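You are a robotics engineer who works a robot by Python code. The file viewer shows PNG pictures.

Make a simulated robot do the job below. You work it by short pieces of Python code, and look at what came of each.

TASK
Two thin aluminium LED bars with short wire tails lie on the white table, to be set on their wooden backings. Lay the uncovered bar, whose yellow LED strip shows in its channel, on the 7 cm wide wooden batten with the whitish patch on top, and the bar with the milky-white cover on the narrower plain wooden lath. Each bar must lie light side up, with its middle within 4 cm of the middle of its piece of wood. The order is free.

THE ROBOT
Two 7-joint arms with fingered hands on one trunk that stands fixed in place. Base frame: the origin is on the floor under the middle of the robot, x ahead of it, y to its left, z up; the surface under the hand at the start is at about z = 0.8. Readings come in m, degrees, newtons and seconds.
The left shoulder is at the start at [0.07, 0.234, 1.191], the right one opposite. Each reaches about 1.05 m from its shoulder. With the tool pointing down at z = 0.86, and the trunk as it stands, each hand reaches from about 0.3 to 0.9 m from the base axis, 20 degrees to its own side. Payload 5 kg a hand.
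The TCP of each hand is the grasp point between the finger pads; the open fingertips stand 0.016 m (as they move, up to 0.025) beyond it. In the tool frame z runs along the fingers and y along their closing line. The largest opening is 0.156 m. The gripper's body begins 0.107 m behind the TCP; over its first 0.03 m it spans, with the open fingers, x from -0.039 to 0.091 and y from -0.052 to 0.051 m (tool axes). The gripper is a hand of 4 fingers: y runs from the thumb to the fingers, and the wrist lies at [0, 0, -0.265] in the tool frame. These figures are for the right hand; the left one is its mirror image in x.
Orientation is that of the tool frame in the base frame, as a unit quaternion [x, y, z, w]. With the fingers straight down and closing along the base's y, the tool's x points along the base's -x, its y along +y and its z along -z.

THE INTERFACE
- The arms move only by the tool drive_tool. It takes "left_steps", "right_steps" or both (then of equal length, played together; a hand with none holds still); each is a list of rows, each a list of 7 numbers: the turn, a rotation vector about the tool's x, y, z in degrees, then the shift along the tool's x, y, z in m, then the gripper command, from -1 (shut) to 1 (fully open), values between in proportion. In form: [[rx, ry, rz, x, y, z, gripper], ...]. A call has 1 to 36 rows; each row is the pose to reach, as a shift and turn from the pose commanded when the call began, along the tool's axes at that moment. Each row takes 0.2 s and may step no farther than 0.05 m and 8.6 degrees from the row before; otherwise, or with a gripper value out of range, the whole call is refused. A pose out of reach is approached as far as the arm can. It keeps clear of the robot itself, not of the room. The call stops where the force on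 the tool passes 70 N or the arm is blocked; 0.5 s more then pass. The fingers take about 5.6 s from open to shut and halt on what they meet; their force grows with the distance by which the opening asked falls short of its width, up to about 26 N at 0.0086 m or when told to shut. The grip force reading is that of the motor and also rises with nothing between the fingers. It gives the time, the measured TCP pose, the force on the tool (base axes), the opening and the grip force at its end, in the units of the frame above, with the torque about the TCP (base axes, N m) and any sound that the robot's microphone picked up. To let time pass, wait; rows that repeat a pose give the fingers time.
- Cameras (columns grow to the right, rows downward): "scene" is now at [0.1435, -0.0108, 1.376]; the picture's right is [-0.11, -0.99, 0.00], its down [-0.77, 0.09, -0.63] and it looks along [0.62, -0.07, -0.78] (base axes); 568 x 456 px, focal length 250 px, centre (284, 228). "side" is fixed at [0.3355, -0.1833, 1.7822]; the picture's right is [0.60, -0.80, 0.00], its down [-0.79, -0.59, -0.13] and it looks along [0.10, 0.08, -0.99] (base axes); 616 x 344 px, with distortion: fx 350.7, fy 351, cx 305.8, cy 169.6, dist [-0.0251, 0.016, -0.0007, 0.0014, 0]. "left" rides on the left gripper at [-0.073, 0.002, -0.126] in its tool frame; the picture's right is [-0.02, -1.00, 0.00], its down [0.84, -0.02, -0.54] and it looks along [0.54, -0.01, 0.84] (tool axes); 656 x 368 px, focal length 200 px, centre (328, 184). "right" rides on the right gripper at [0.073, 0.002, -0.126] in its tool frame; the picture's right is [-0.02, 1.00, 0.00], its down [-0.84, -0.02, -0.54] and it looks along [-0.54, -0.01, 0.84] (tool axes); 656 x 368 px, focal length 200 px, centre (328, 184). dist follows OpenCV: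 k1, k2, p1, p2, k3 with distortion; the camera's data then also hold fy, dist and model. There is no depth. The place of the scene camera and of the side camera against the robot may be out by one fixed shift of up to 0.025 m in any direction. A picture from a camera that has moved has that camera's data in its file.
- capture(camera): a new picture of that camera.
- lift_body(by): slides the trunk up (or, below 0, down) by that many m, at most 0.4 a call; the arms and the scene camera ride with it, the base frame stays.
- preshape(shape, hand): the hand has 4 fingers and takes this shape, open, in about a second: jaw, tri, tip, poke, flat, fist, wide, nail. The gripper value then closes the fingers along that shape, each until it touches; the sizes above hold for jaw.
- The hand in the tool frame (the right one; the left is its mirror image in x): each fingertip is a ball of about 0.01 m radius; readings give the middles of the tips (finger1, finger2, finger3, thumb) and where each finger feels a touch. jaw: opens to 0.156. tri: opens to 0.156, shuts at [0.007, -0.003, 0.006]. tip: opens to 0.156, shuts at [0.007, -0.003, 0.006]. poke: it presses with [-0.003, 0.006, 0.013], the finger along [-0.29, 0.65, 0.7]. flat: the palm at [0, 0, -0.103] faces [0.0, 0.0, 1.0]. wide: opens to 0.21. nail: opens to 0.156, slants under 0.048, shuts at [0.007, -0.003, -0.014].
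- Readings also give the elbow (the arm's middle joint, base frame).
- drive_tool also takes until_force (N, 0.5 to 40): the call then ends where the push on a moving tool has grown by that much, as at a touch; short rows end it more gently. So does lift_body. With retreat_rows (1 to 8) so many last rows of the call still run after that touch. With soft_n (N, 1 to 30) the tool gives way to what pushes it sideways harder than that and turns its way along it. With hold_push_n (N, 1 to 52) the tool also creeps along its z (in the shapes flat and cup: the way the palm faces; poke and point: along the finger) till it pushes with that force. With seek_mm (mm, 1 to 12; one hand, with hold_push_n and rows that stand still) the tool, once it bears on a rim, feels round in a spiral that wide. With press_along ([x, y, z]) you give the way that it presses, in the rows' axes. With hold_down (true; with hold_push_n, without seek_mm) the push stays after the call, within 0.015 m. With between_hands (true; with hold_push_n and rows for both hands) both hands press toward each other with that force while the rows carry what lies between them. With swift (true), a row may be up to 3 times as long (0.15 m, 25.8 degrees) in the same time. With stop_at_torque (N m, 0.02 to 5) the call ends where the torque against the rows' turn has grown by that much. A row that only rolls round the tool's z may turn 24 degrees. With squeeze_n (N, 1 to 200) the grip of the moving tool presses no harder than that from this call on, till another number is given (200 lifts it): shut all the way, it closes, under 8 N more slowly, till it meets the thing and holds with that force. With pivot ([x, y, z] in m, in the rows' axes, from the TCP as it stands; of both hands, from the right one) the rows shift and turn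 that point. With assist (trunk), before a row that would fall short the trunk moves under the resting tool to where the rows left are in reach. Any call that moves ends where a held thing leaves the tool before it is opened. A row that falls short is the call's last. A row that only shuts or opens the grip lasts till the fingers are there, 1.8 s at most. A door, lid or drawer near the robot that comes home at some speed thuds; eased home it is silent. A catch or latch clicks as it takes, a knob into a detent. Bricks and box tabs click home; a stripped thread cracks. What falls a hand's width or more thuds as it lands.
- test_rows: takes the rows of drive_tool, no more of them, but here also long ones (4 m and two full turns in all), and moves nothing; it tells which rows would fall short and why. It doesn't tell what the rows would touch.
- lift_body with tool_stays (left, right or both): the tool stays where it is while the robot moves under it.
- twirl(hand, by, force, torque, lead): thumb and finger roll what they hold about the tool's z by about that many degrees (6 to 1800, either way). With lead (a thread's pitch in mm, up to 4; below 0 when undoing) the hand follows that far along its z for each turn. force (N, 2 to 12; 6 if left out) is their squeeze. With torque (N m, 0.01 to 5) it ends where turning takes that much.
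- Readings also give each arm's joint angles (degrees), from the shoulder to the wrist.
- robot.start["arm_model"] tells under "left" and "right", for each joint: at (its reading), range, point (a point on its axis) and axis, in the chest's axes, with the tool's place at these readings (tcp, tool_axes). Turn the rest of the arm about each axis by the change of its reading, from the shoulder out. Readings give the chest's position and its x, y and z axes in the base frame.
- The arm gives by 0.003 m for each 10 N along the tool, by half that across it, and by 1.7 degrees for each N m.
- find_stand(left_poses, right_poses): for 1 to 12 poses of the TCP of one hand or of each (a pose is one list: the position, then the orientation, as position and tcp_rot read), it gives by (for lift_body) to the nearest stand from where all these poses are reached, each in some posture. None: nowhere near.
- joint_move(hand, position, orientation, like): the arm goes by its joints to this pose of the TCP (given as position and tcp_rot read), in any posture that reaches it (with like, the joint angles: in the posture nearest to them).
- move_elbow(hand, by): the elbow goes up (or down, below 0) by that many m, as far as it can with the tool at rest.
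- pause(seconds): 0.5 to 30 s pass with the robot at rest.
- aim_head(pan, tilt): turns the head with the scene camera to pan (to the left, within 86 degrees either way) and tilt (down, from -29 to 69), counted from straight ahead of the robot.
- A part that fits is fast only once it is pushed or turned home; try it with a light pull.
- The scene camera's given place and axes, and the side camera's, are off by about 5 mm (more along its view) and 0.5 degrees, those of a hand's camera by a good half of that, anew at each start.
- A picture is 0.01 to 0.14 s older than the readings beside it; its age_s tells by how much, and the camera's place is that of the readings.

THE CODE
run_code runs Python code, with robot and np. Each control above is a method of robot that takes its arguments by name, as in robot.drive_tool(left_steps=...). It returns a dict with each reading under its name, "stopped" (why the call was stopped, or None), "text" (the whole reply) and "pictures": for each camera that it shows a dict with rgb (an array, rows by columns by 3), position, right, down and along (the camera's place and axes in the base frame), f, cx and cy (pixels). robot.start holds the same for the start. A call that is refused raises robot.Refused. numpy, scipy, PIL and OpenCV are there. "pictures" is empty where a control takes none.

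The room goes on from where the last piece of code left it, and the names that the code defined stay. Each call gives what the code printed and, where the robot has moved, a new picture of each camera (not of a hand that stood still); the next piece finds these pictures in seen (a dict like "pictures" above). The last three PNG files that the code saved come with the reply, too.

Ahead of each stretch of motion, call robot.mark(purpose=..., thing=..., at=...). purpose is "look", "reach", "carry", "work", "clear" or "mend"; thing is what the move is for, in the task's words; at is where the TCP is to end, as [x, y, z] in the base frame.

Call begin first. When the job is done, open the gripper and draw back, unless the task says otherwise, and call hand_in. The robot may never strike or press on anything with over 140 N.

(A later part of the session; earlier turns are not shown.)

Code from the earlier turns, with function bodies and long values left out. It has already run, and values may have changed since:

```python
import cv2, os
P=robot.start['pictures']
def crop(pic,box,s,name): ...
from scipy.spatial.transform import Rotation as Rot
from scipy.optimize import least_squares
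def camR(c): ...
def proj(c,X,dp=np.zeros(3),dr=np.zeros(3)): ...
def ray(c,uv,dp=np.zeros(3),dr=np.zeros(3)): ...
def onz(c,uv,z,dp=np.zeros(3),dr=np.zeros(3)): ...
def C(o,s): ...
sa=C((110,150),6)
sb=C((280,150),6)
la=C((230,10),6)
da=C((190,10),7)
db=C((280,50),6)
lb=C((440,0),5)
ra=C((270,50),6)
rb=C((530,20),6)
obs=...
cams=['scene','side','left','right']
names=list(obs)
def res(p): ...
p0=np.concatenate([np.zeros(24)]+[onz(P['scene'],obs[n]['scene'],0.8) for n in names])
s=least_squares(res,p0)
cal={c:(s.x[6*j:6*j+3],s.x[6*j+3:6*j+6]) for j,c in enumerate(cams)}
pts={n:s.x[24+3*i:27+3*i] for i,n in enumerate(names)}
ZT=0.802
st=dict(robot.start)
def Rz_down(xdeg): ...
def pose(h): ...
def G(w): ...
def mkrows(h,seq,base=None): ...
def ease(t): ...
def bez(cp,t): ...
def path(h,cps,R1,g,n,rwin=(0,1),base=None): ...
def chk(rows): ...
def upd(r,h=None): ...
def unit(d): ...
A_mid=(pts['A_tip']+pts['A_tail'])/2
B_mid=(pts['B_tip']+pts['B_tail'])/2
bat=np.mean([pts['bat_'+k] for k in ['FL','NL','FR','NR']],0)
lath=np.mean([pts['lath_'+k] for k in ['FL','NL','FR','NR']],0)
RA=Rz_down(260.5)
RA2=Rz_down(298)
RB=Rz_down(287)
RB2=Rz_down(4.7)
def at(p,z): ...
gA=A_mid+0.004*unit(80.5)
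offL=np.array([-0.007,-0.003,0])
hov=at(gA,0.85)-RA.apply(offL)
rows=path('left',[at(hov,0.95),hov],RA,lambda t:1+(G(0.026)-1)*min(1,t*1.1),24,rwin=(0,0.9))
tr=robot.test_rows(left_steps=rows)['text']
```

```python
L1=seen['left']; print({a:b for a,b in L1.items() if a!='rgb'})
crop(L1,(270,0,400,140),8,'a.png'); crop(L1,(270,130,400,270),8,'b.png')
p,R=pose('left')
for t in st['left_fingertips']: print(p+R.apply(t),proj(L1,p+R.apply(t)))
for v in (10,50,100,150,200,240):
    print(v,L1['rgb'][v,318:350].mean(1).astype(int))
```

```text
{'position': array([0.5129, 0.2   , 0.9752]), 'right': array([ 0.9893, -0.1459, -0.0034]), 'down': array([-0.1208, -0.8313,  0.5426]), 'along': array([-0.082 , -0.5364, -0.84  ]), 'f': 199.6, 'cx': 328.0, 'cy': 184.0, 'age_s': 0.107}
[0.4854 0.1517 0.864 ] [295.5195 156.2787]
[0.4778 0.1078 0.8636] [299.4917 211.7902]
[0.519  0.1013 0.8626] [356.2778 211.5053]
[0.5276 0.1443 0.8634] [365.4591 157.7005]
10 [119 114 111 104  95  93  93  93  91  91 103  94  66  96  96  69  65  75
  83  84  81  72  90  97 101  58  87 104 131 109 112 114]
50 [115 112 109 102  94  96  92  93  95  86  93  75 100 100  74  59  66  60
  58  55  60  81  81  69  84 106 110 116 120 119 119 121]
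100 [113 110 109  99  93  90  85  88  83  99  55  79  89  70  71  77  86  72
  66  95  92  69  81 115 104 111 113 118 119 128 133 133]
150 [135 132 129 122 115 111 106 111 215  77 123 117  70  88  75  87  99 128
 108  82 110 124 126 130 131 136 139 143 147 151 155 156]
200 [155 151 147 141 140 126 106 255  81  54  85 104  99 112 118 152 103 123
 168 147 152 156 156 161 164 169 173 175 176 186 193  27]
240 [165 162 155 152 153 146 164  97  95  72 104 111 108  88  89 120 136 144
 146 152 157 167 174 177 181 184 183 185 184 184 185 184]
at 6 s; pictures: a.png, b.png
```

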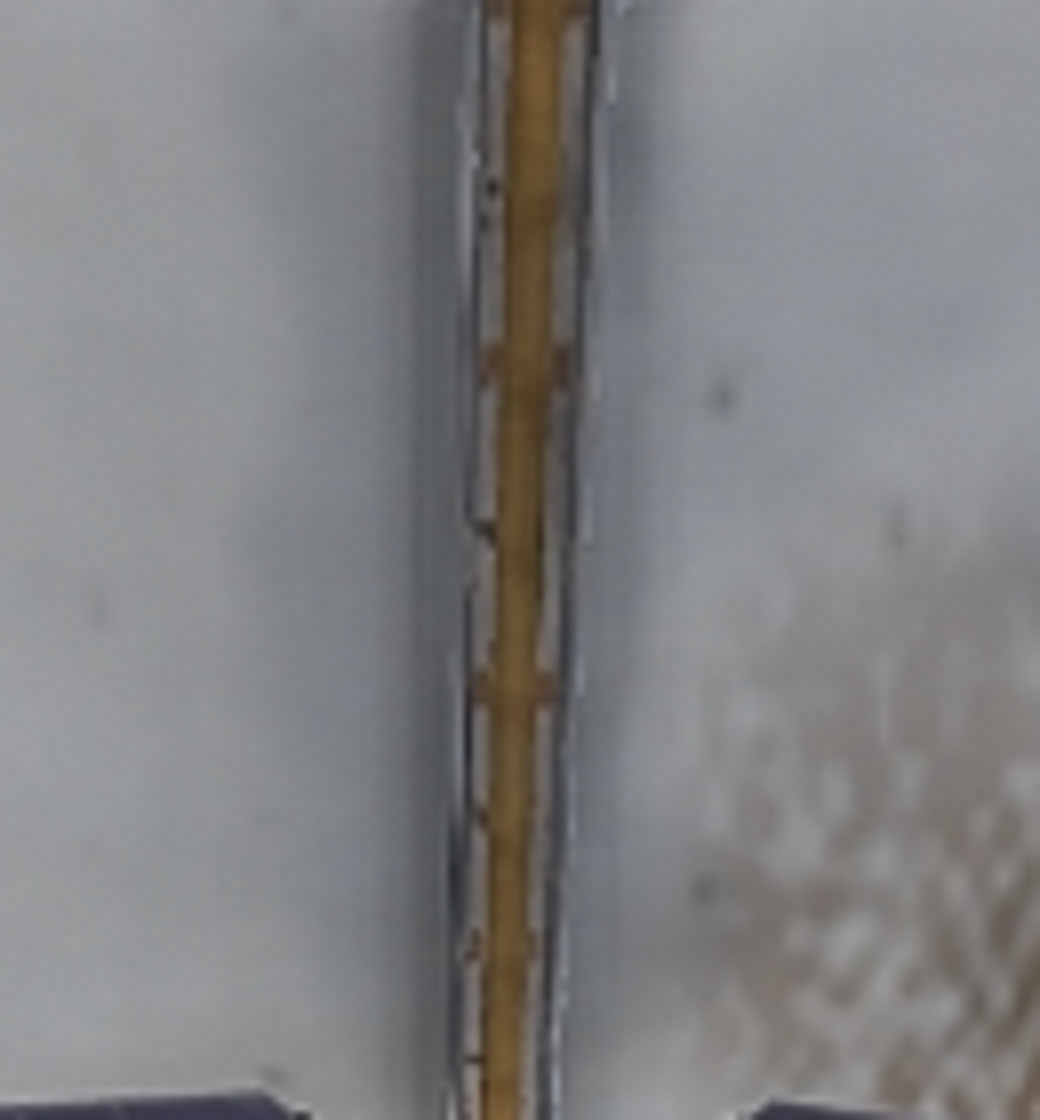

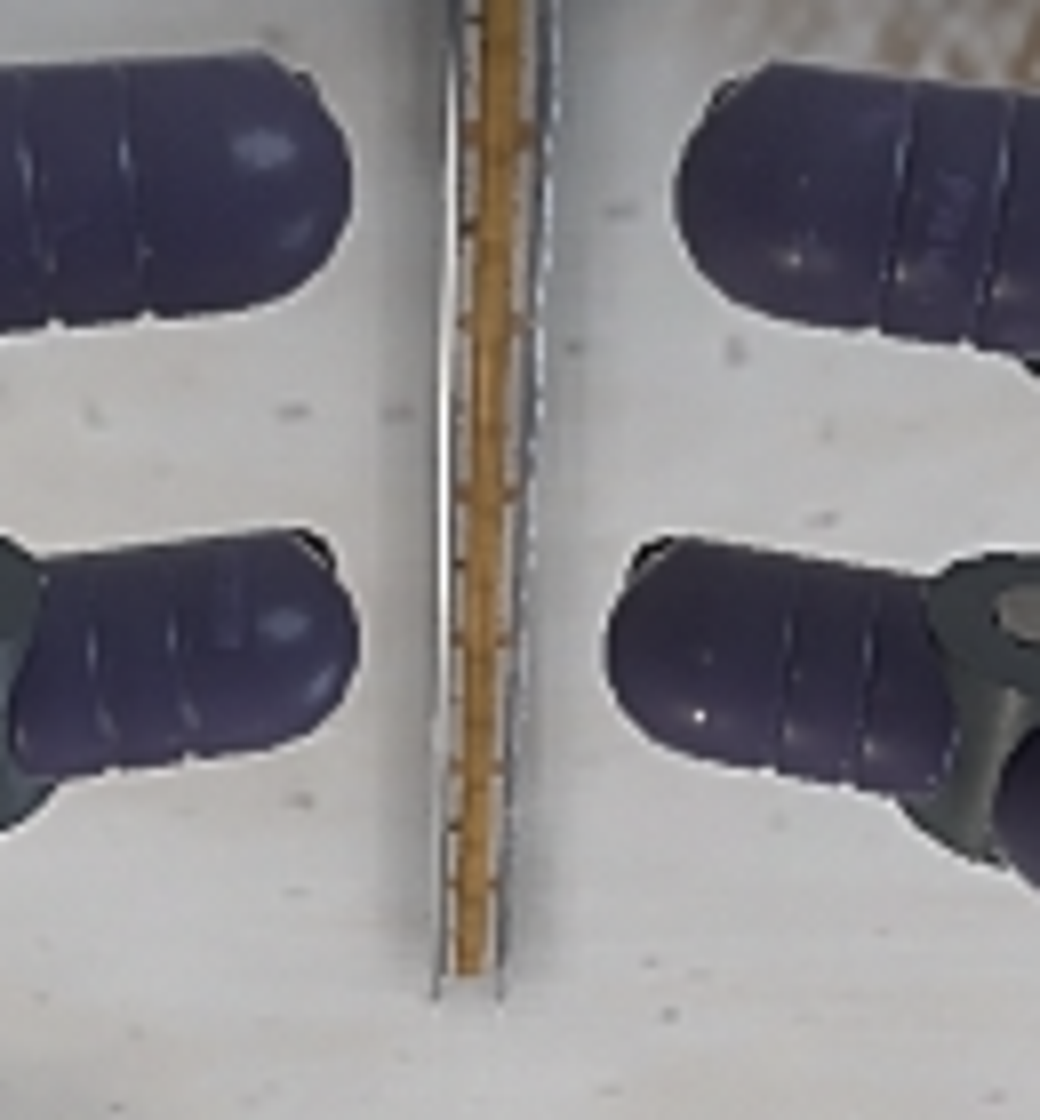

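```python
ca=C((270,0),8); cb=C((270,130),8)
dp=-0.002*L1['right']+0.001*L1['down']
for n,uv,z in [('c0',ca(537,20),.804),('c1',ca(524,370),.804),('c2',ca(514,690),.804),('c3',cb(497,135),.804),('c4',cb(486,495),.804),('end',cb(470,975),.804),
  ('l',cb(435,998),.809),('r',cb(501,998),.809),('l',cb(446,200),.809),('r',cb(554,200),.809),('l',ca(468,100),.809),('r',ca(616,100),.809)]:
    X=onz(L1,uv,z,dp); print(n,X,R.inv().apply(X-p))
print(onz(L1,(538,152),0.82,dp),onz(L1,(522,144),0.802,dp))
```

```text
c0 [0.5202 0.2269 0.804 ] [-0.102  -0.0014  0.0453]
c1 [0.5162 0.204  0.804 ] [-0.0787 -0.0013  0.0453]
c2 [0.5121 0.1787 0.804 ] [-0.0531 -0.0014  0.0452]
c3 [0.5037 0.1292 0.804 ] [-0.003  -0.0014  0.0451]
c4 [0.4955 0.0796 0.804 ] [ 0.0473 -0.0017  0.045 ]
end [ 0.4795 -0.0153  0.804 ] [ 0.1436 -0.0019  0.0448]
l [ 0.474  -0.0138  0.809 ] [0.143  0.0038 0.0398]
r [ 0.4846 -0.0153  0.809 ] [ 0.1428 -0.0068  0.0397]
l [0.4971 0.1243 0.809 ] [0.003  0.0043 0.0401]
r [0.5092 0.1226 0.809 ] [ 0.0027 -0.008   0.04  ]
l [0.5139 0.2221 0.809 ] [-0.0963  0.0041  0.0404]
r [0.5256 0.2204 0.809 ] [-0.0965 -0.0077  0.0403]
[0.6745 0.1063 0.82  ] [0.6757 0.1061 0.802 ]
at 6 s; pictures: none, as the robot has not moved
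```

```python
gA=p+R.apply([-0.009,-0.0013,0]); print(gA)
robot.mark(purpose='reach',thing='uncovered LED bar',at=[float(gA[0]),float(gA[1]),0.799])
zs=[0.844,0.839,0.834,0.829,0.824,0.819,0.814,0.810,0.807,0.805,0.803,0.8015,0.800,0.7985,0.797,0.7955,0.794,0.7925,0.791]
seq=[(at(p+(gA-p)*ease((i+1)/5),z),RA,G(0.026)) for i,z in enumerate(zs)]
r=upd(robot.drive_tool(left_steps=mkrows('left',seq),until_force=3),'left'); print(r['text'])
```

```text
[0.5048 0.1351 0.8491]
t 10.6 stopped stopped in row 19 (left hand): the force on the tool changed by as much as was asked; the commanded pose now lies on the row's line, as far along as the tool got
  left_position [0.5059, 0.1352, 0.796]
  left_tcp_rot [-0.648, 0.761, -0.004, 0.0]
  left_contact_force [0.1, 0.5, 0.6]
  left_torque [0.01, -0.02, 0.01]
  left_gripper_width 0.0254
  left_grip_force 0.0
  left_shape nail
  left_fingertips [[-0.0219, 0.0214, -0.014], [0.0217, 0.0214, -0.0141], [0.0225, -0.0217, -0.0145], [-0.0217, -0.0233, -0.0142]]
  left_touch [None, None, None, [-0.0227, -0.0223, -0.0035]]
  left_joint angles [68.1, 53.9, -82.2, 108.4, -105.4, 84.2, 45.1]
  left_elbow [0.287, 0.5027, 1.1102]
  left joints allow a turn about the tool's z of [220.0, -130.0]
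  stopped in row 19 (left hand) the force on the tool changed by as much as was asked; the commanded pose now lies on the row's line, as far along as the tool got
t: 10.6
left_position: [0.5059, 0.1352, 0.796]
left_tcp_rot: [-0.648, 0.761, -0.004, 0.0]
left_contact_force: [0.1, 0.5, 0.6]
left_torque: [0.01, -0.02, 0.01]
left_gripper_width: 0.0254
left_grip_force: 0.0
left_shape: nail
left_fingertips: [[-0.0219, 0.0214, -0.014], [0.0217, 0.0214, -0.0141], [0.0225, -0.0217, -0.0145], [-0.0217, -0.0233, -0.0142]]
left_touch: [-, -, -, [-0.0227, -0.0223, -0.0035]]
left_joint angles: [68.1, 53.9, -82.2, 108.4, -105.4, 84.2, 45.1]
left_elbow: [0.287, 0.5027, 1.1102]
right_position: [0.6527, -0.3287, 1.0806]
right_tcp_rot: [0.0, 1.0, -0.001, 0.0]
right_contact_force: [-1.0, 0.1, 1.0]
right_torque: [-0.03, 0.04, 0.0]
right_gripper_width: 0.1558
right_grip_force: 0.0
right_shape: jaw
right_fingertips: [[0.022, 0.0865, 0.0057], [-0.0222, 0.0878, 0.0056], [-0.0222, -0.087, 0.0062], [0.0216, -0.0863, 0.0065]]
right_joint angles: [80.7, 52.6, -55.2, 77.5, -102.4, 115.2, 110.4]
right_elbow: [0.3054, -0.4947, 1.1729]
left joints allow a turn about the tool's z of: [220.0, -130.0]
trunk travel left (down, up): [-0.577, 0.363]
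chest position: [-0.0005, -0.0003, 1.1924]
chest axes: [[1.0, 0.0, 0.0], [0.0, 1.0, 0.0], [0.0, 0.0, 1.0]]
head pan, tilt: [-6.6, 51.1]
stopped in row 19 (left hand): the force on the tool changed by as much as was asked; the commanded pose now lies on the row's line, as far along as the tool got
at 11 s; pictures: scene, left, side
```

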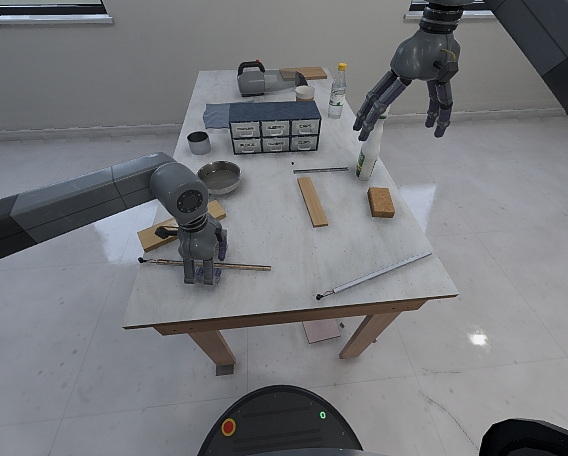

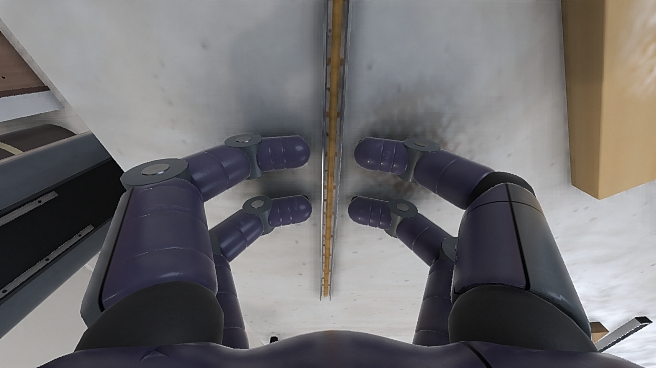

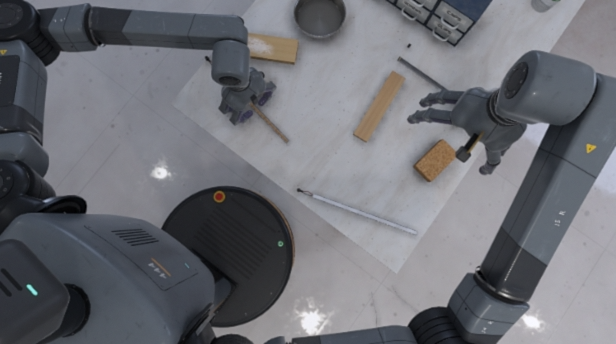

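```python
ZT=0.800
rows=[[0,0,0,0,0,0,G(0.026)]]*2+[[0,0,0,0,0,0,-1]]*2
r=upd(robot.drive_tool(left_steps=rows,hold_push_n=3,squeeze_n=5),'left')
crop(seen['left'],(260,110,410,310),6,'a.png')
```

```text
t 12.5 stopped None
  left_position [0.5045, 0.1338, 0.7939]
  left_tcp_rot [-0.649, 0.761, -0.005, 0.0]
  left_contact_force [0.5, -0.6, 2.3]
  left_mean force [0.23, 0.3, 2.43]
  left_torque [0.03, -0.04, 0.09]
  left_gripper_width 0.0097
  left_grip_force 4.7
  left_shape nail
  left_fingertips [[-0.0215, 0.0136, -0.0145], [0.0215, 0.0126, -0.015], [0.022, -0.0134, -0.0148], [-0.0217, -0.015, -0.0151]]
  left_touch [[-0.0223, 0.0072, -0.0106], [0.0222, 0.006, -0.0114], [0.0223, -0.0056, -0.0105], [-0.0222, -0.0062, -0.012]]
  left_joint angles [68.0, 54.0, -82.2, 108.5, -105.4, 84.1, 45.2]
  left_elbow [0.2853, 0.4988, 1.1091]
  right_mean force [-0.08, -0.01, 0.05]
  left joints allow a turn about the tool's z of [220.0, -130.0]
at 13 s; pictures: scene, left, side, a.png
```

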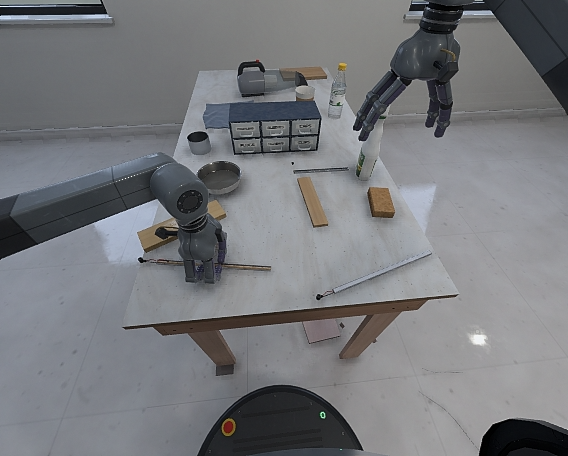

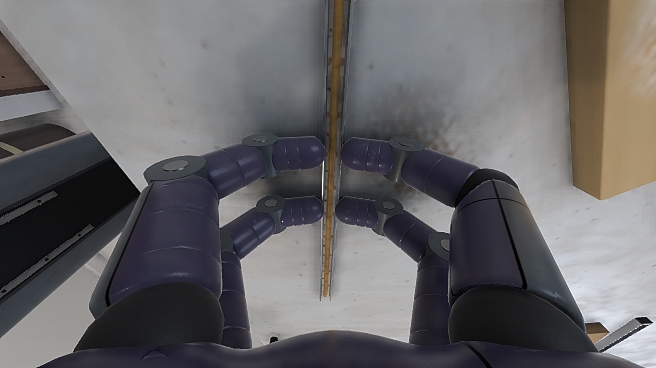

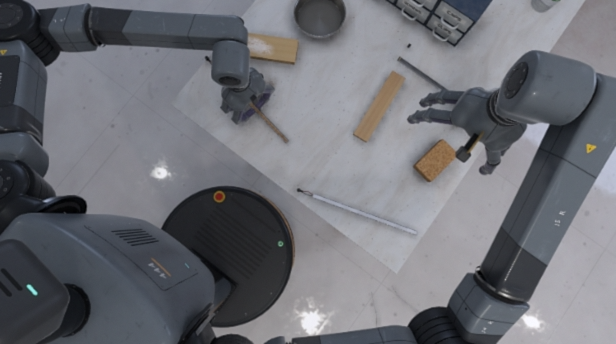

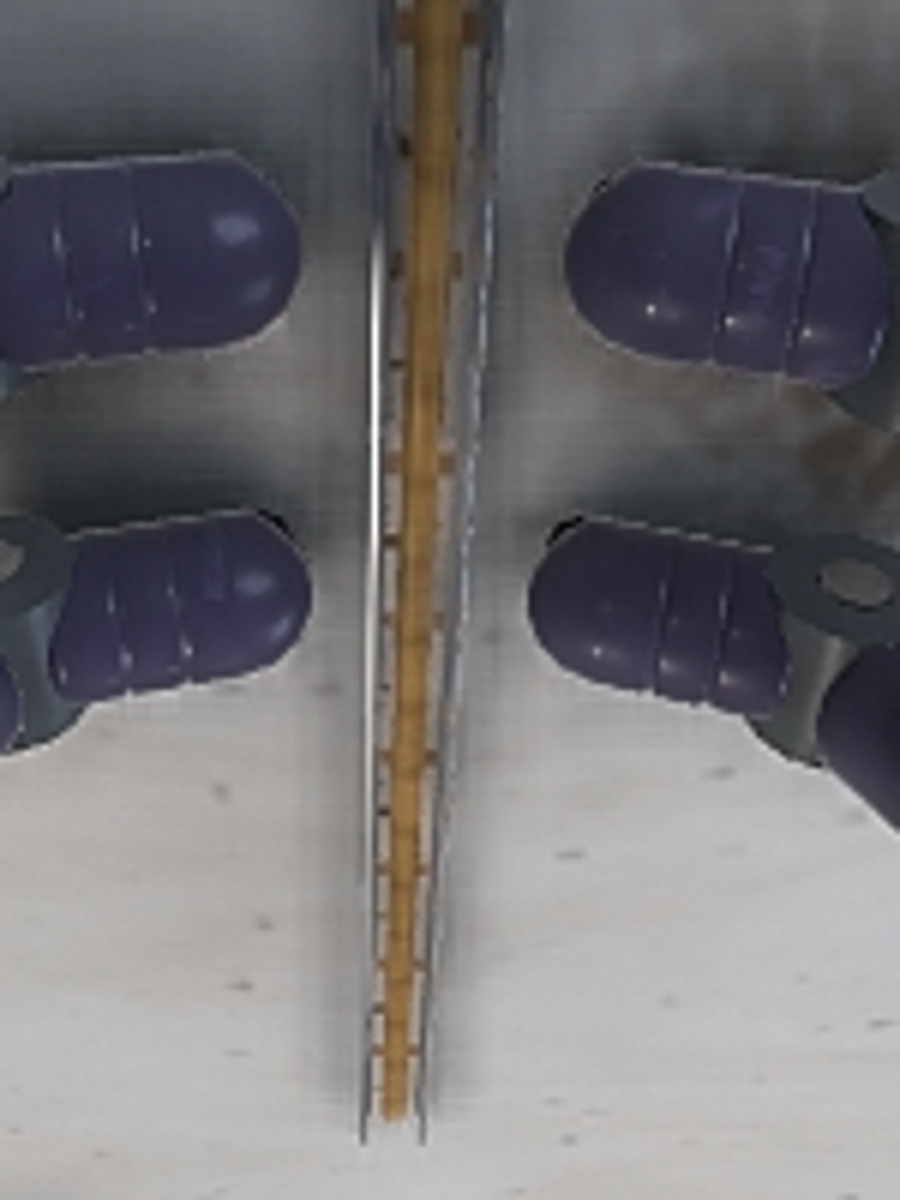

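```python
Lg=seen['left']; pgA,RgA=pose('left')
tgtA=at(bat,0.814)-0.003*unit(298)
robot.mark(purpose='carry',thing='uncovered LED bar',at=[float(v) for v in tgtA])
seq=[(pgA+[0,0,dz],RgA,-1) for dz in (0.004,0.011,0.019,0.027,0.035,0.043,0.051)]
r=upd(robot.drive_tool(left_steps=mkrows('left',seq)),'left')
print(r['pictures'].keys())
c=robot.capture(camera='left')['pictures']['left']
crop(c,(260,110,410,320),5,'a.png')
c2=robot.capture(camera='scene')['pictures']['scene']
crop(c2,(110,170,290,310),6,'b.png')
```

```text
t 14.3 stopped None
  left_position [0.5053, 0.1354, 0.8455]
  left_tcp_rot [-0.648, 0.761, -0.005, 0.001]
  left_contact_force [0.8, -0.6, -0.9]
  left_torque [-0.04, 0.05, 0.01]
  left_gripper_width 0.0092
  left_grip_force 5.7
  left_shape nail
  left_fingertips [[-0.0215, 0.0136, -0.0145], [0.0215, 0.0126, -0.015], [0.022, -0.0134, -0.0148], [-0.0224, -0.0125, -0.0149]]
  left_touch [[-0.0169, 0.0052, -0.0061], [0.0258, 0.0063, -0.0073], [0.0183, -0.0055, -0.0074], [-0.0251, -0.007, -0.0068]]
  left_joint angles [71.0, 54.7, -79.3, 110.4, -101.9, 88.7, 45.5]
  left_elbow [0.2887, 0.5002, 1.1238]
  left joints allow a turn about the tool's z of [210.0, -130.0]
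dict_keys([])
at 14 s; pictures: scene, left, side, a.png, b.png
```

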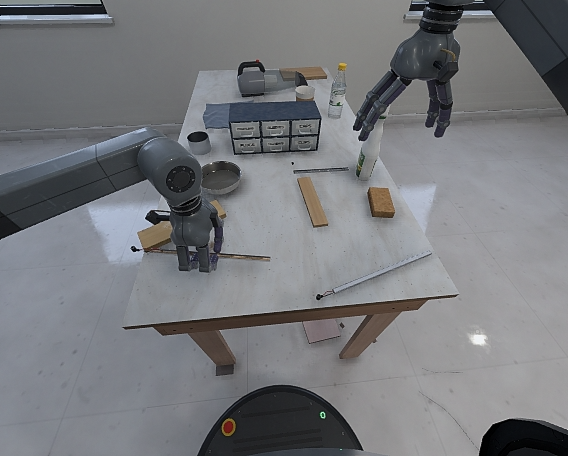

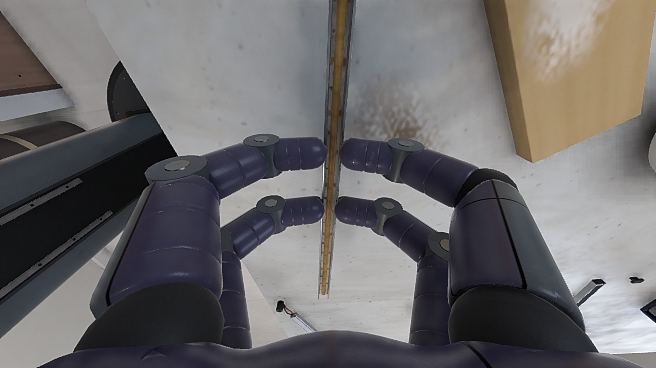

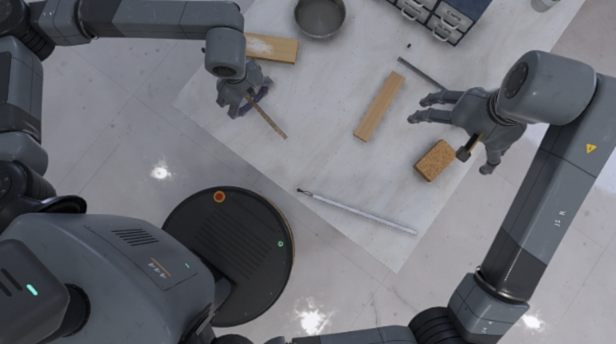

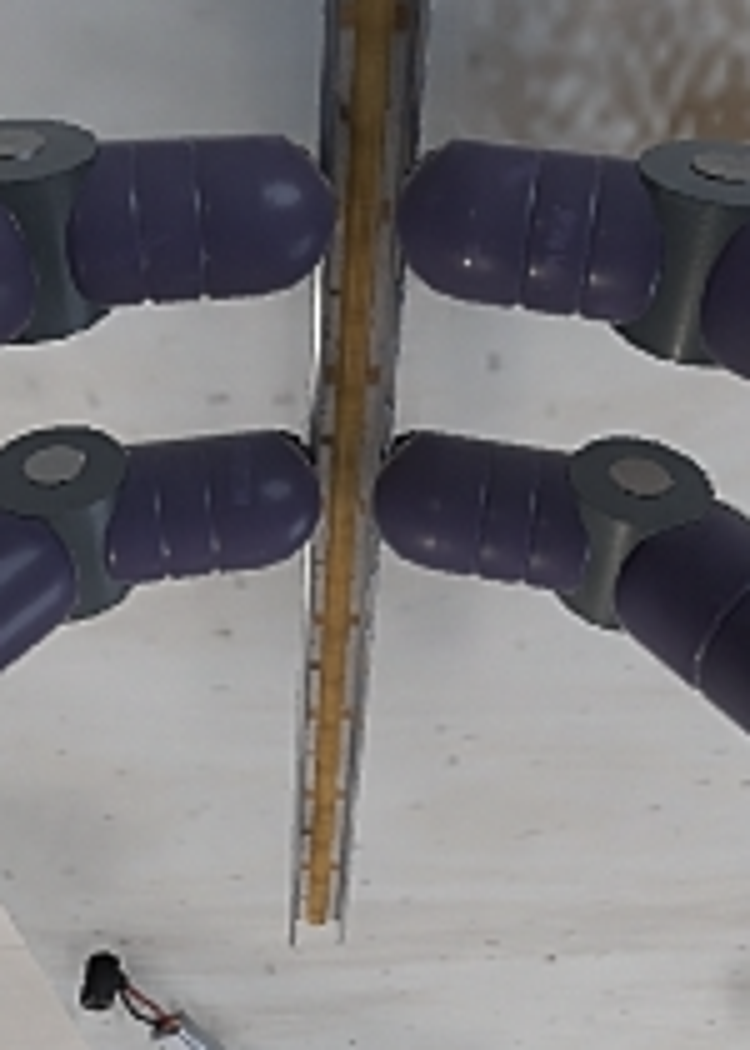

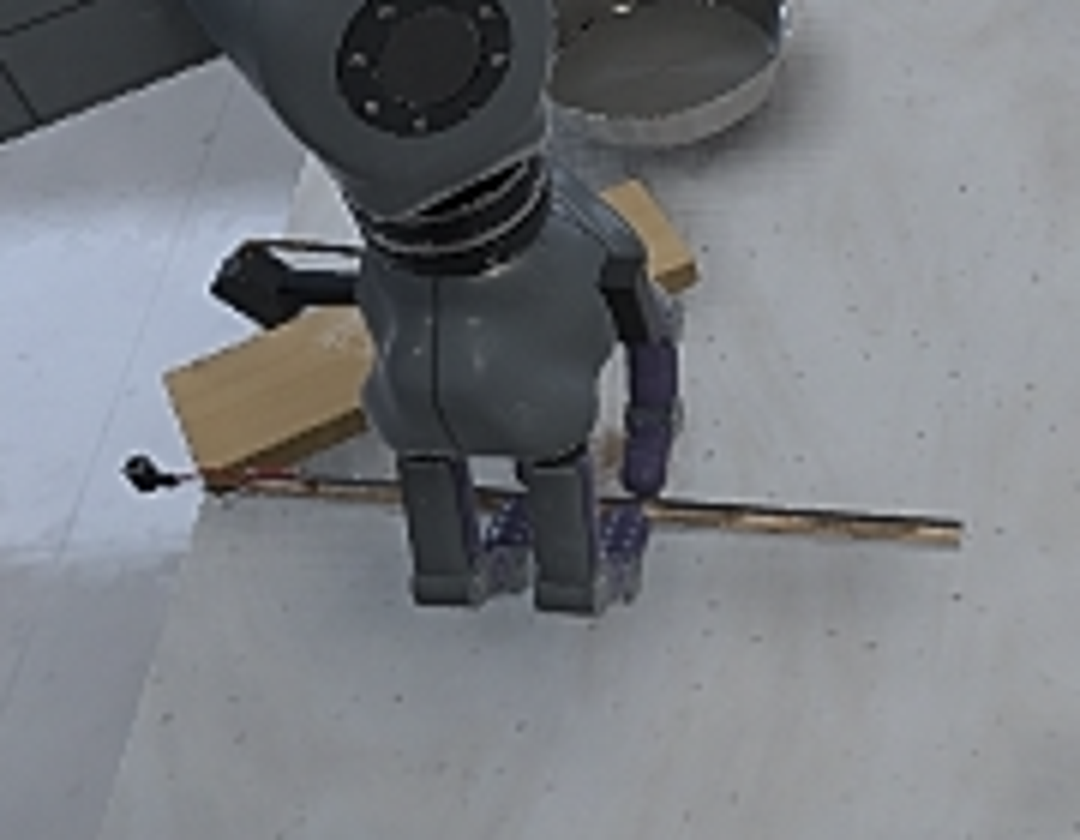

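```python
p,R=pose('left')
tgtA=at(bat,0.812)
RA2=Rz_down(298.2)
robot.mark(purpose='carry',thing='uncovered LED bar',at=[float(v) for v in tgtA])
rows=path('left',[at(p,0.865),at(tgtA,0.875),at(tgtA,0.832)],RA2,-1,15,rwin=(0,0.9))
print(chk(rows))
r=upd(robot.drive_tool(left_steps=rows),'left')
```

```text
(np.float64(0.025571868995475273), np.float64(4.139472346252479))
t 17.7 stopped None
  left_position [0.6496, 0.2254, 0.8318]
  left_tcp_rot [0.858, -0.514, -0.001, 0.0]
  left_contact_force [-0.5, -0.1, -0.2]
  left_torque [0.01, -0.03, -0.01]
  left_gripper_width 0.0092
  left_grip_force 5.4
  left_shape nail
  left_fingertips [[-0.0214, 0.0126, -0.0154], [0.0215, 0.0126, -0.015], [0.022, -0.0134, -0.0148], [-0.0224, -0.0125, -0.0149]]
  left_touch [[-0.0172, 0.0046, -0.0063], [0.0263, 0.006, -0.0078], [0.0192, -0.0058, -0.0065], [-0.0247, -0.0072, -0.007]]
  left_joint angles [71.2, 49.5, -75.9, 82.9, -102.0, 88.3, 60.2]
  left_elbow [0.3127, 0.4772, 1.1204]
  left joints allow a turn about the tool's z of [230.0, -110.0]
at 18 s; pictures: scene, left, side
```

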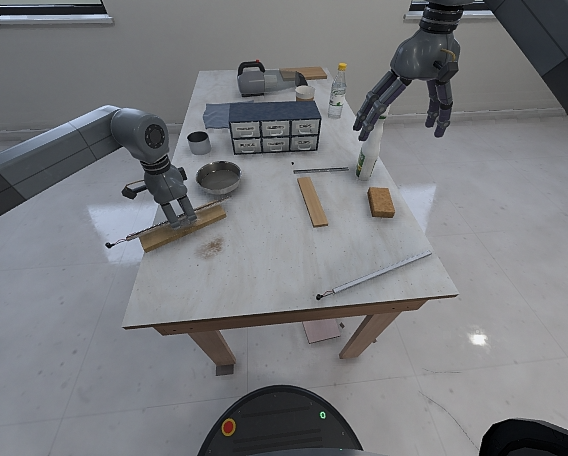

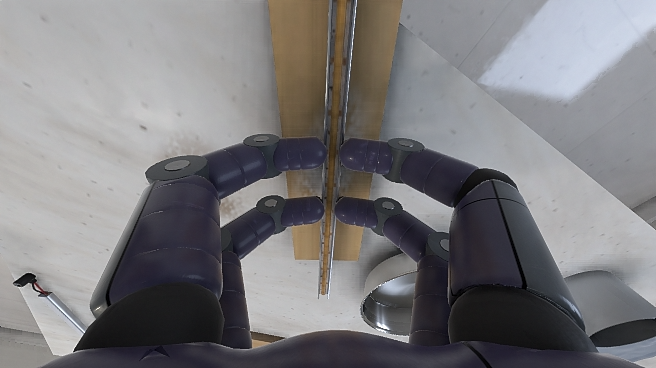

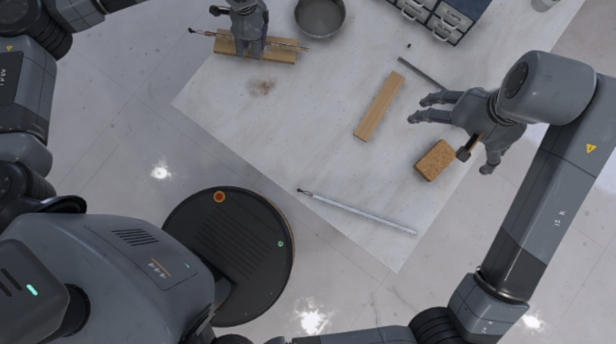

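```python
p,R=pose('left'); c=seen['left']; dp=-0.002*c['right']+0.001*c['down']
for uv in [(294.5,260),(359.5,261),(269,0),(403,0)]: print(R.inv().apply(onz(c,uv,0.818,dp)-p))
zs=[0.828,0.824,0.821,0.819,0.8175,0.816,0.8145,0.813,0.8115,0.810,0.8085,0.807,0.8055,0.804]
r=upd(robot.drive_tool(left_steps=mkrows('left',[(at(p,z),R,-1) for z in zs]),until_force=2.5),'left')
```

```text
[0.1187 0.0352 0.0136]
[ 0.1189 -0.0373  0.0136]
[-0.0972  0.0338  0.014 ]
[-0.0988 -0.0366  0.0139]
t 19.8 stopped stopped in row 8 (left hand): the force on the tool changed by as much as was asked; the commanded pose now lies on the row's line, as far along as the tool got
  left_position [0.6492, 0.2263, 0.8166]
  left_tcp_rot [0.857, -0.515, -0.001, 0.0]
  left_contact_force [-0.6, -0.1, 0.7]
  left_torque [-0.03, -0.02, 0.01]
  left_gripper_width 0.0093
  left_grip_force 5.0
  left_shape nail
  left_fingertips [[-0.0222, 0.0126, -0.0147], [0.0215, 0.0126, -0.015], [0.022, -0.0134, -0.0148], [-0.0224, -0.0125, -0.0149]]
  left_touch [[-0.017, 0.0049, -0.0062], [0.026, 0.0061, -0.0064], [0.018, -0.0056, -0.0068], [-0.0245, -0.0069, -0.0069]]
  left_joint angles [70.1, 49.1, -76.3, 82.2, -102.6, 86.9, 59.9]
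  left_elbow [0.3123, 0.4758, 1.111]
  left joints allow a turn about the tool's z of [230.0, -110.0]
  stopped in row 8 (left hand) the force on the tool changed by as much as was asked; the commanded pose now lies on the row's line, as far along as the tool got
at 20 s; pictures: scene, left, side
```

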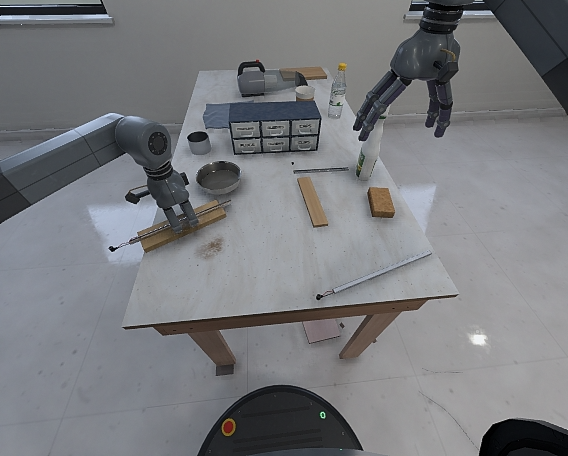

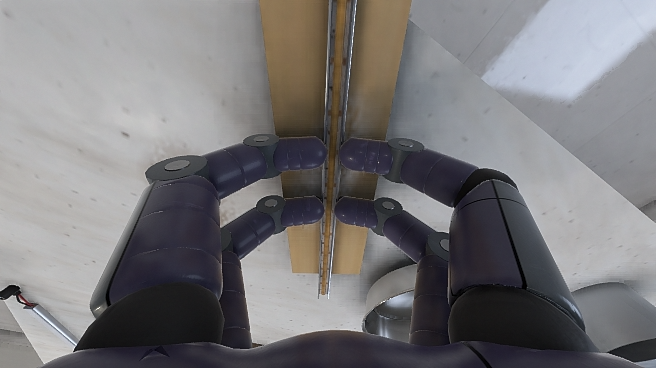

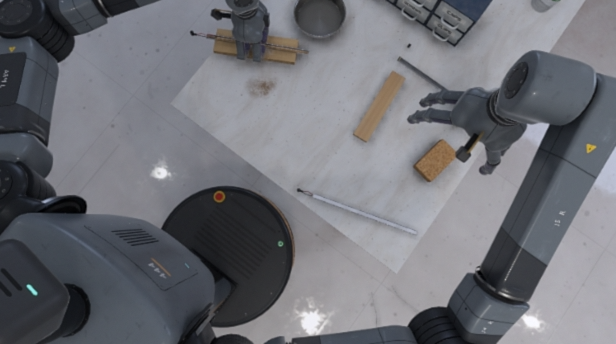

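```python
p,R=pose('left')
end=np.array([0.62,0.27,0.98])
robot.mark(purpose='clear',thing='uncovered LED bar',at=[float(v) for v in end])
rows=[[0,0,0,0,0,0,G(0.026)]]+path('left',[at(p,0.88),at(p,0.93),end],R,lambda t:G(0.026+0.05*max(0,(t-0.3)/0.7)),11)
print(chk(rows))
r=upd(robot.drive_tool(left_steps=rows),'left')
c2=robot.capture(camera='scene')['pictures']['scene']
crop(c2,(90,170,270,290),6,'b.png')
```

```text
(np.float64(0.022431365541675012), np.float64(0.0))
t 23.6 stopped None
  left_position [0.6191, 0.2706, 0.98]
  left_tcp_rot [0.857, -0.515, -0.001, 0.0]
  left_contact_force [0.0, -1.0, -0.3]
  left_torque [0.01, 0.04, 0.04]
  left_gripper_width 0.0738
  left_grip_force 0.0
  left_shape nail
  left_fingertips [[-0.0221, 0.0477, 0.006], [0.0225, 0.0473, 0.0058], [0.0212, -0.048, 0.0058], [-0.0225, -0.0475, 0.0068]]
  left_joint angles [79.4, 57.6, -69.3, 90.2, -95.8, 101.7, 59.1]
  left_elbow [0.2835, 0.5149, 1.1627]
  left joints allow a turn about the tool's z of [230.0, -110.0]
at 24 s; pictures: scene, left, side, b.png
```

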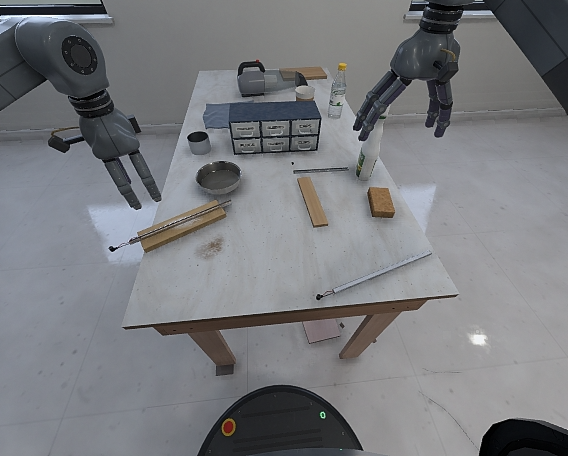

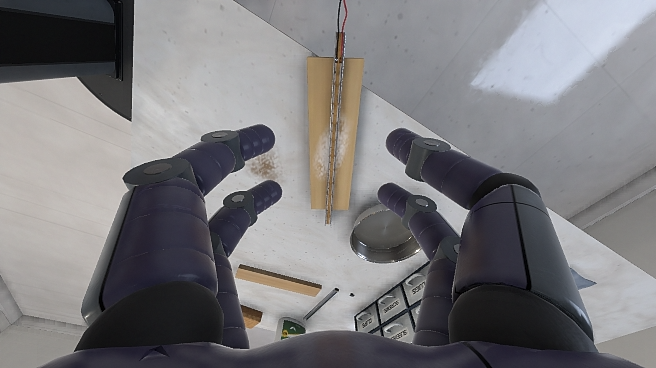

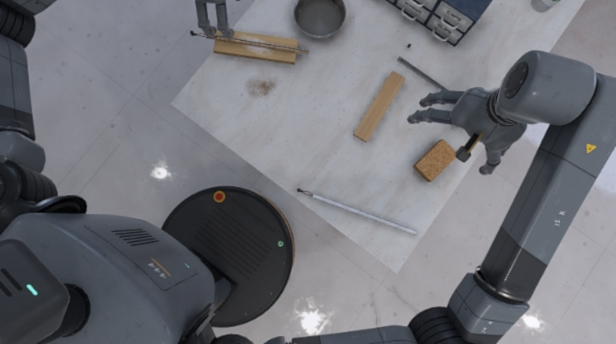

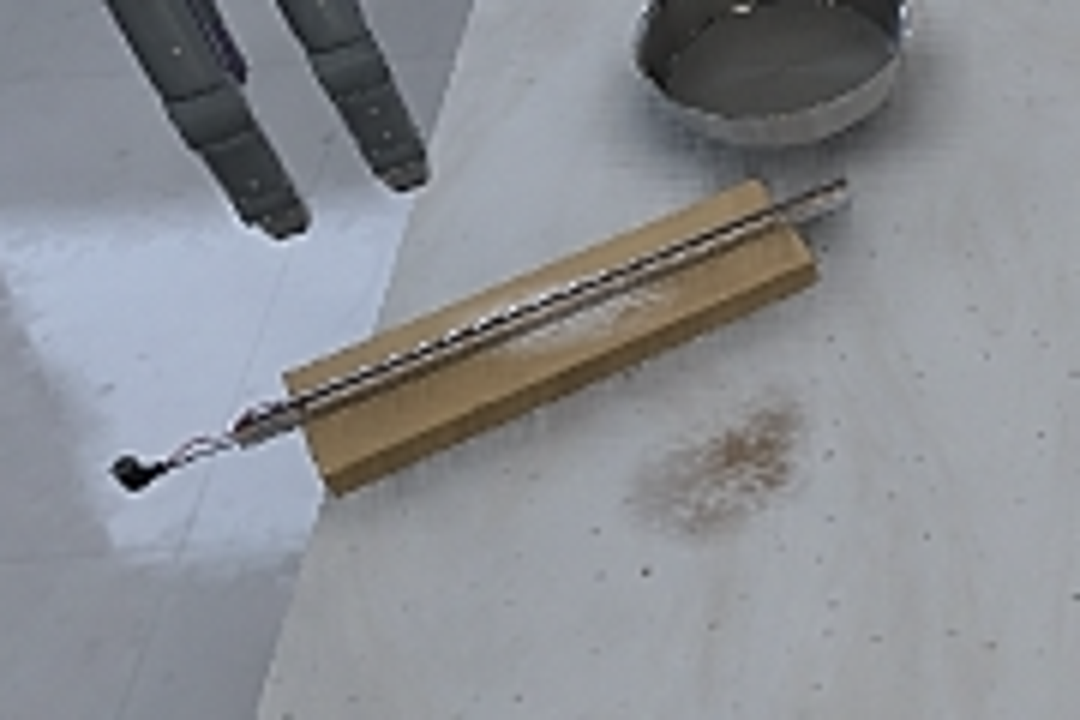

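```python
crop(seen['left'],(280,0,390,240),5,'a.png')
gB=B_mid-0.004*unit(287)
hov=at(gB,0.85)
rows=path('right',[at(hov,0.97),hov],RB,lambda t:1+(G(0.027)-1)*min(1,t*1.1),24,rwin=(0,0.92))
print(chk(rows)); tr=robot.test_rows(right_steps=rows)['text']; print(tr)
if tr.startswith('every'):
    robot.mark(purpose='reach',thing='LED bar with the milky-white cover',at=[float(v) for v in at(hov,0.796)])
    upd(robot.preshape(shape='nail',hand='right'))
    upd(robot.drive_tool(right_steps=rows),'right')
```

```text
(np.float64(0.02157118089934741), np.float64(7.251434780827117))
every row is in reach
right fingertips at the last pose, as now bent (base frame): [[0.366, -0.353, 0.844], [0.353, -0.311, 0.844], [0.519, -0.26, 0.844], [0.532, -0.302, 0.844]]
t 29.7 stopped None
  right_position [0.4432, -0.3074, 0.8507]
  right_tcp_rot [0.803, -0.596, 0.001, 0.001]
  right_contact_force [0.9, 0.0, -0.3]
  right_torque [-0.01, -0.01, 0.0]
  right_gripper_width 0.0251
  right_grip_force 0.1
  right_shape nail
  right_fingertips [[0.022, 0.023, -0.0139], [-0.0216, 0.022, -0.0136], [-0.0217, -0.022, -0.0141], [0.0221, -0.0229, -0.0136]]
  right_joint angles [61.8, 85.6, -71.8, 121.7, -97.1, 82.8, 19.4]
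  right_elbow [0.1273, -0.5819, 1.1718]
  right joints allow a turn about the tool's z of [150.0, -190.0]
at 30 s; pictures: scene, right, side, a.png
```

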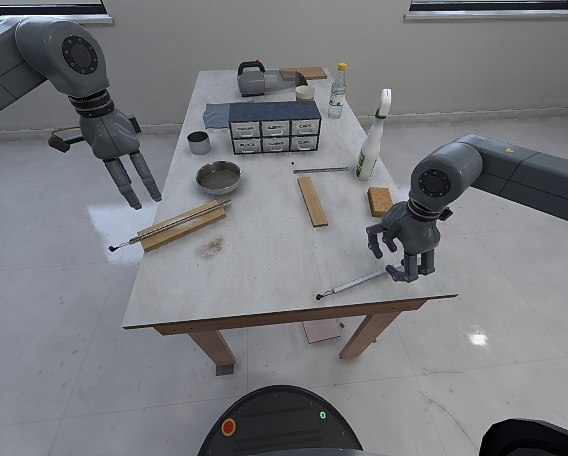

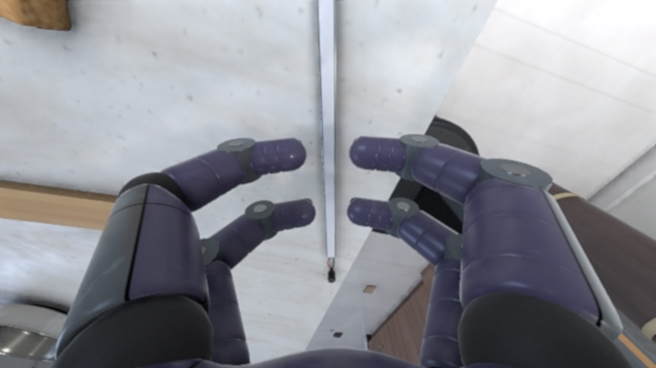

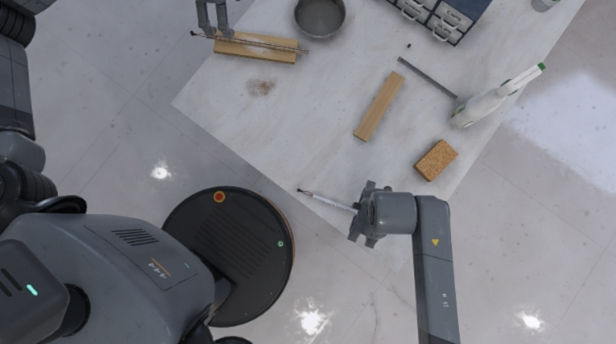

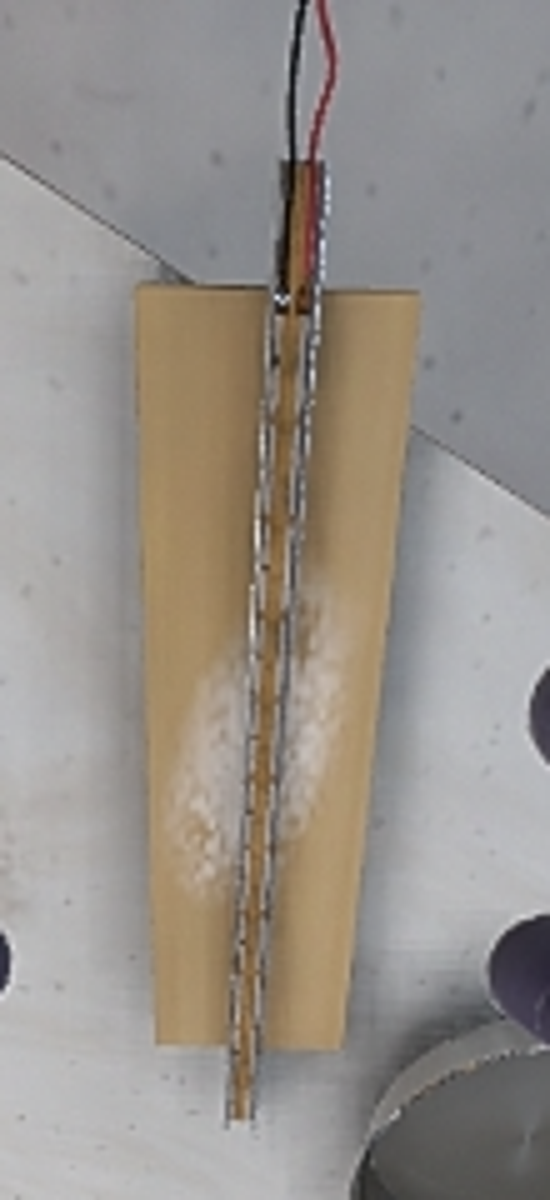

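```python
R1=seen['right']
crop(R1,(270,0,400,140),8,'a.png'); crop(R1,(270,130,400,290),8,'b.png')
p,R=pose('right')
for t in st['right_fingertips']: print(p+R.apply(t),proj(R1,p+R.apply(t)))
for v in (10,50,100,150,200,240):
    print(v,R1['rgb'][v,312:344].mean(1).astype(int))
crop(seen['side'],(340,30,480,160),7,'c.png')
```

```text
[ 0.4276 -0.3351  0.8647] [365.5273 151.982 ]
[ 0.4159 -0.2931  0.8642] [359.4878 207.9642]
[ 0.458  -0.2802  0.8647] [298.3359 209.8057]
[ 0.4715 -0.3219  0.8644] [289.0631 153.544 ]
10 [181 174 169 163 156 146 173 218 234 233 233 230 231 230 230 229 227 228
 228 228 220 195 161 149 141 138 142 145 152 160 170 178]
50 [182 175 170 166 165 162 146 147 190 217 222 219 220 218 219 217 217 220
 220 221 218 196 171 173 151 133 136 141 147 154 163 170]
100 [188 183 177 167 159 149 142 141 139 145 187 206 206 206 206 208 209 209
 211 212 212 196 158 142 138 133 136 140 146 152 160 163]
150 [153 153 153 149 144 140 134 129 127 134 143 139 155 167 165 165 167 168
 168 169 168 158 124 107 120 123 125 127 132 139 145 149]
200 [158 171 171 170 170 167 164 160 153 150 147 141 136 150 176 186 182 184
 183 182 182 177 152 126 130 136 138 142 147 153 159 163]
240 [186 187 186 188 187 187 183 182 178 171 165 160 153 143 148 184 201 200
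 200 201 204 201 172 140 145 155 157 159 164 169 172 175]
at 30 s; pictures: a.png, b.png, c.png
```

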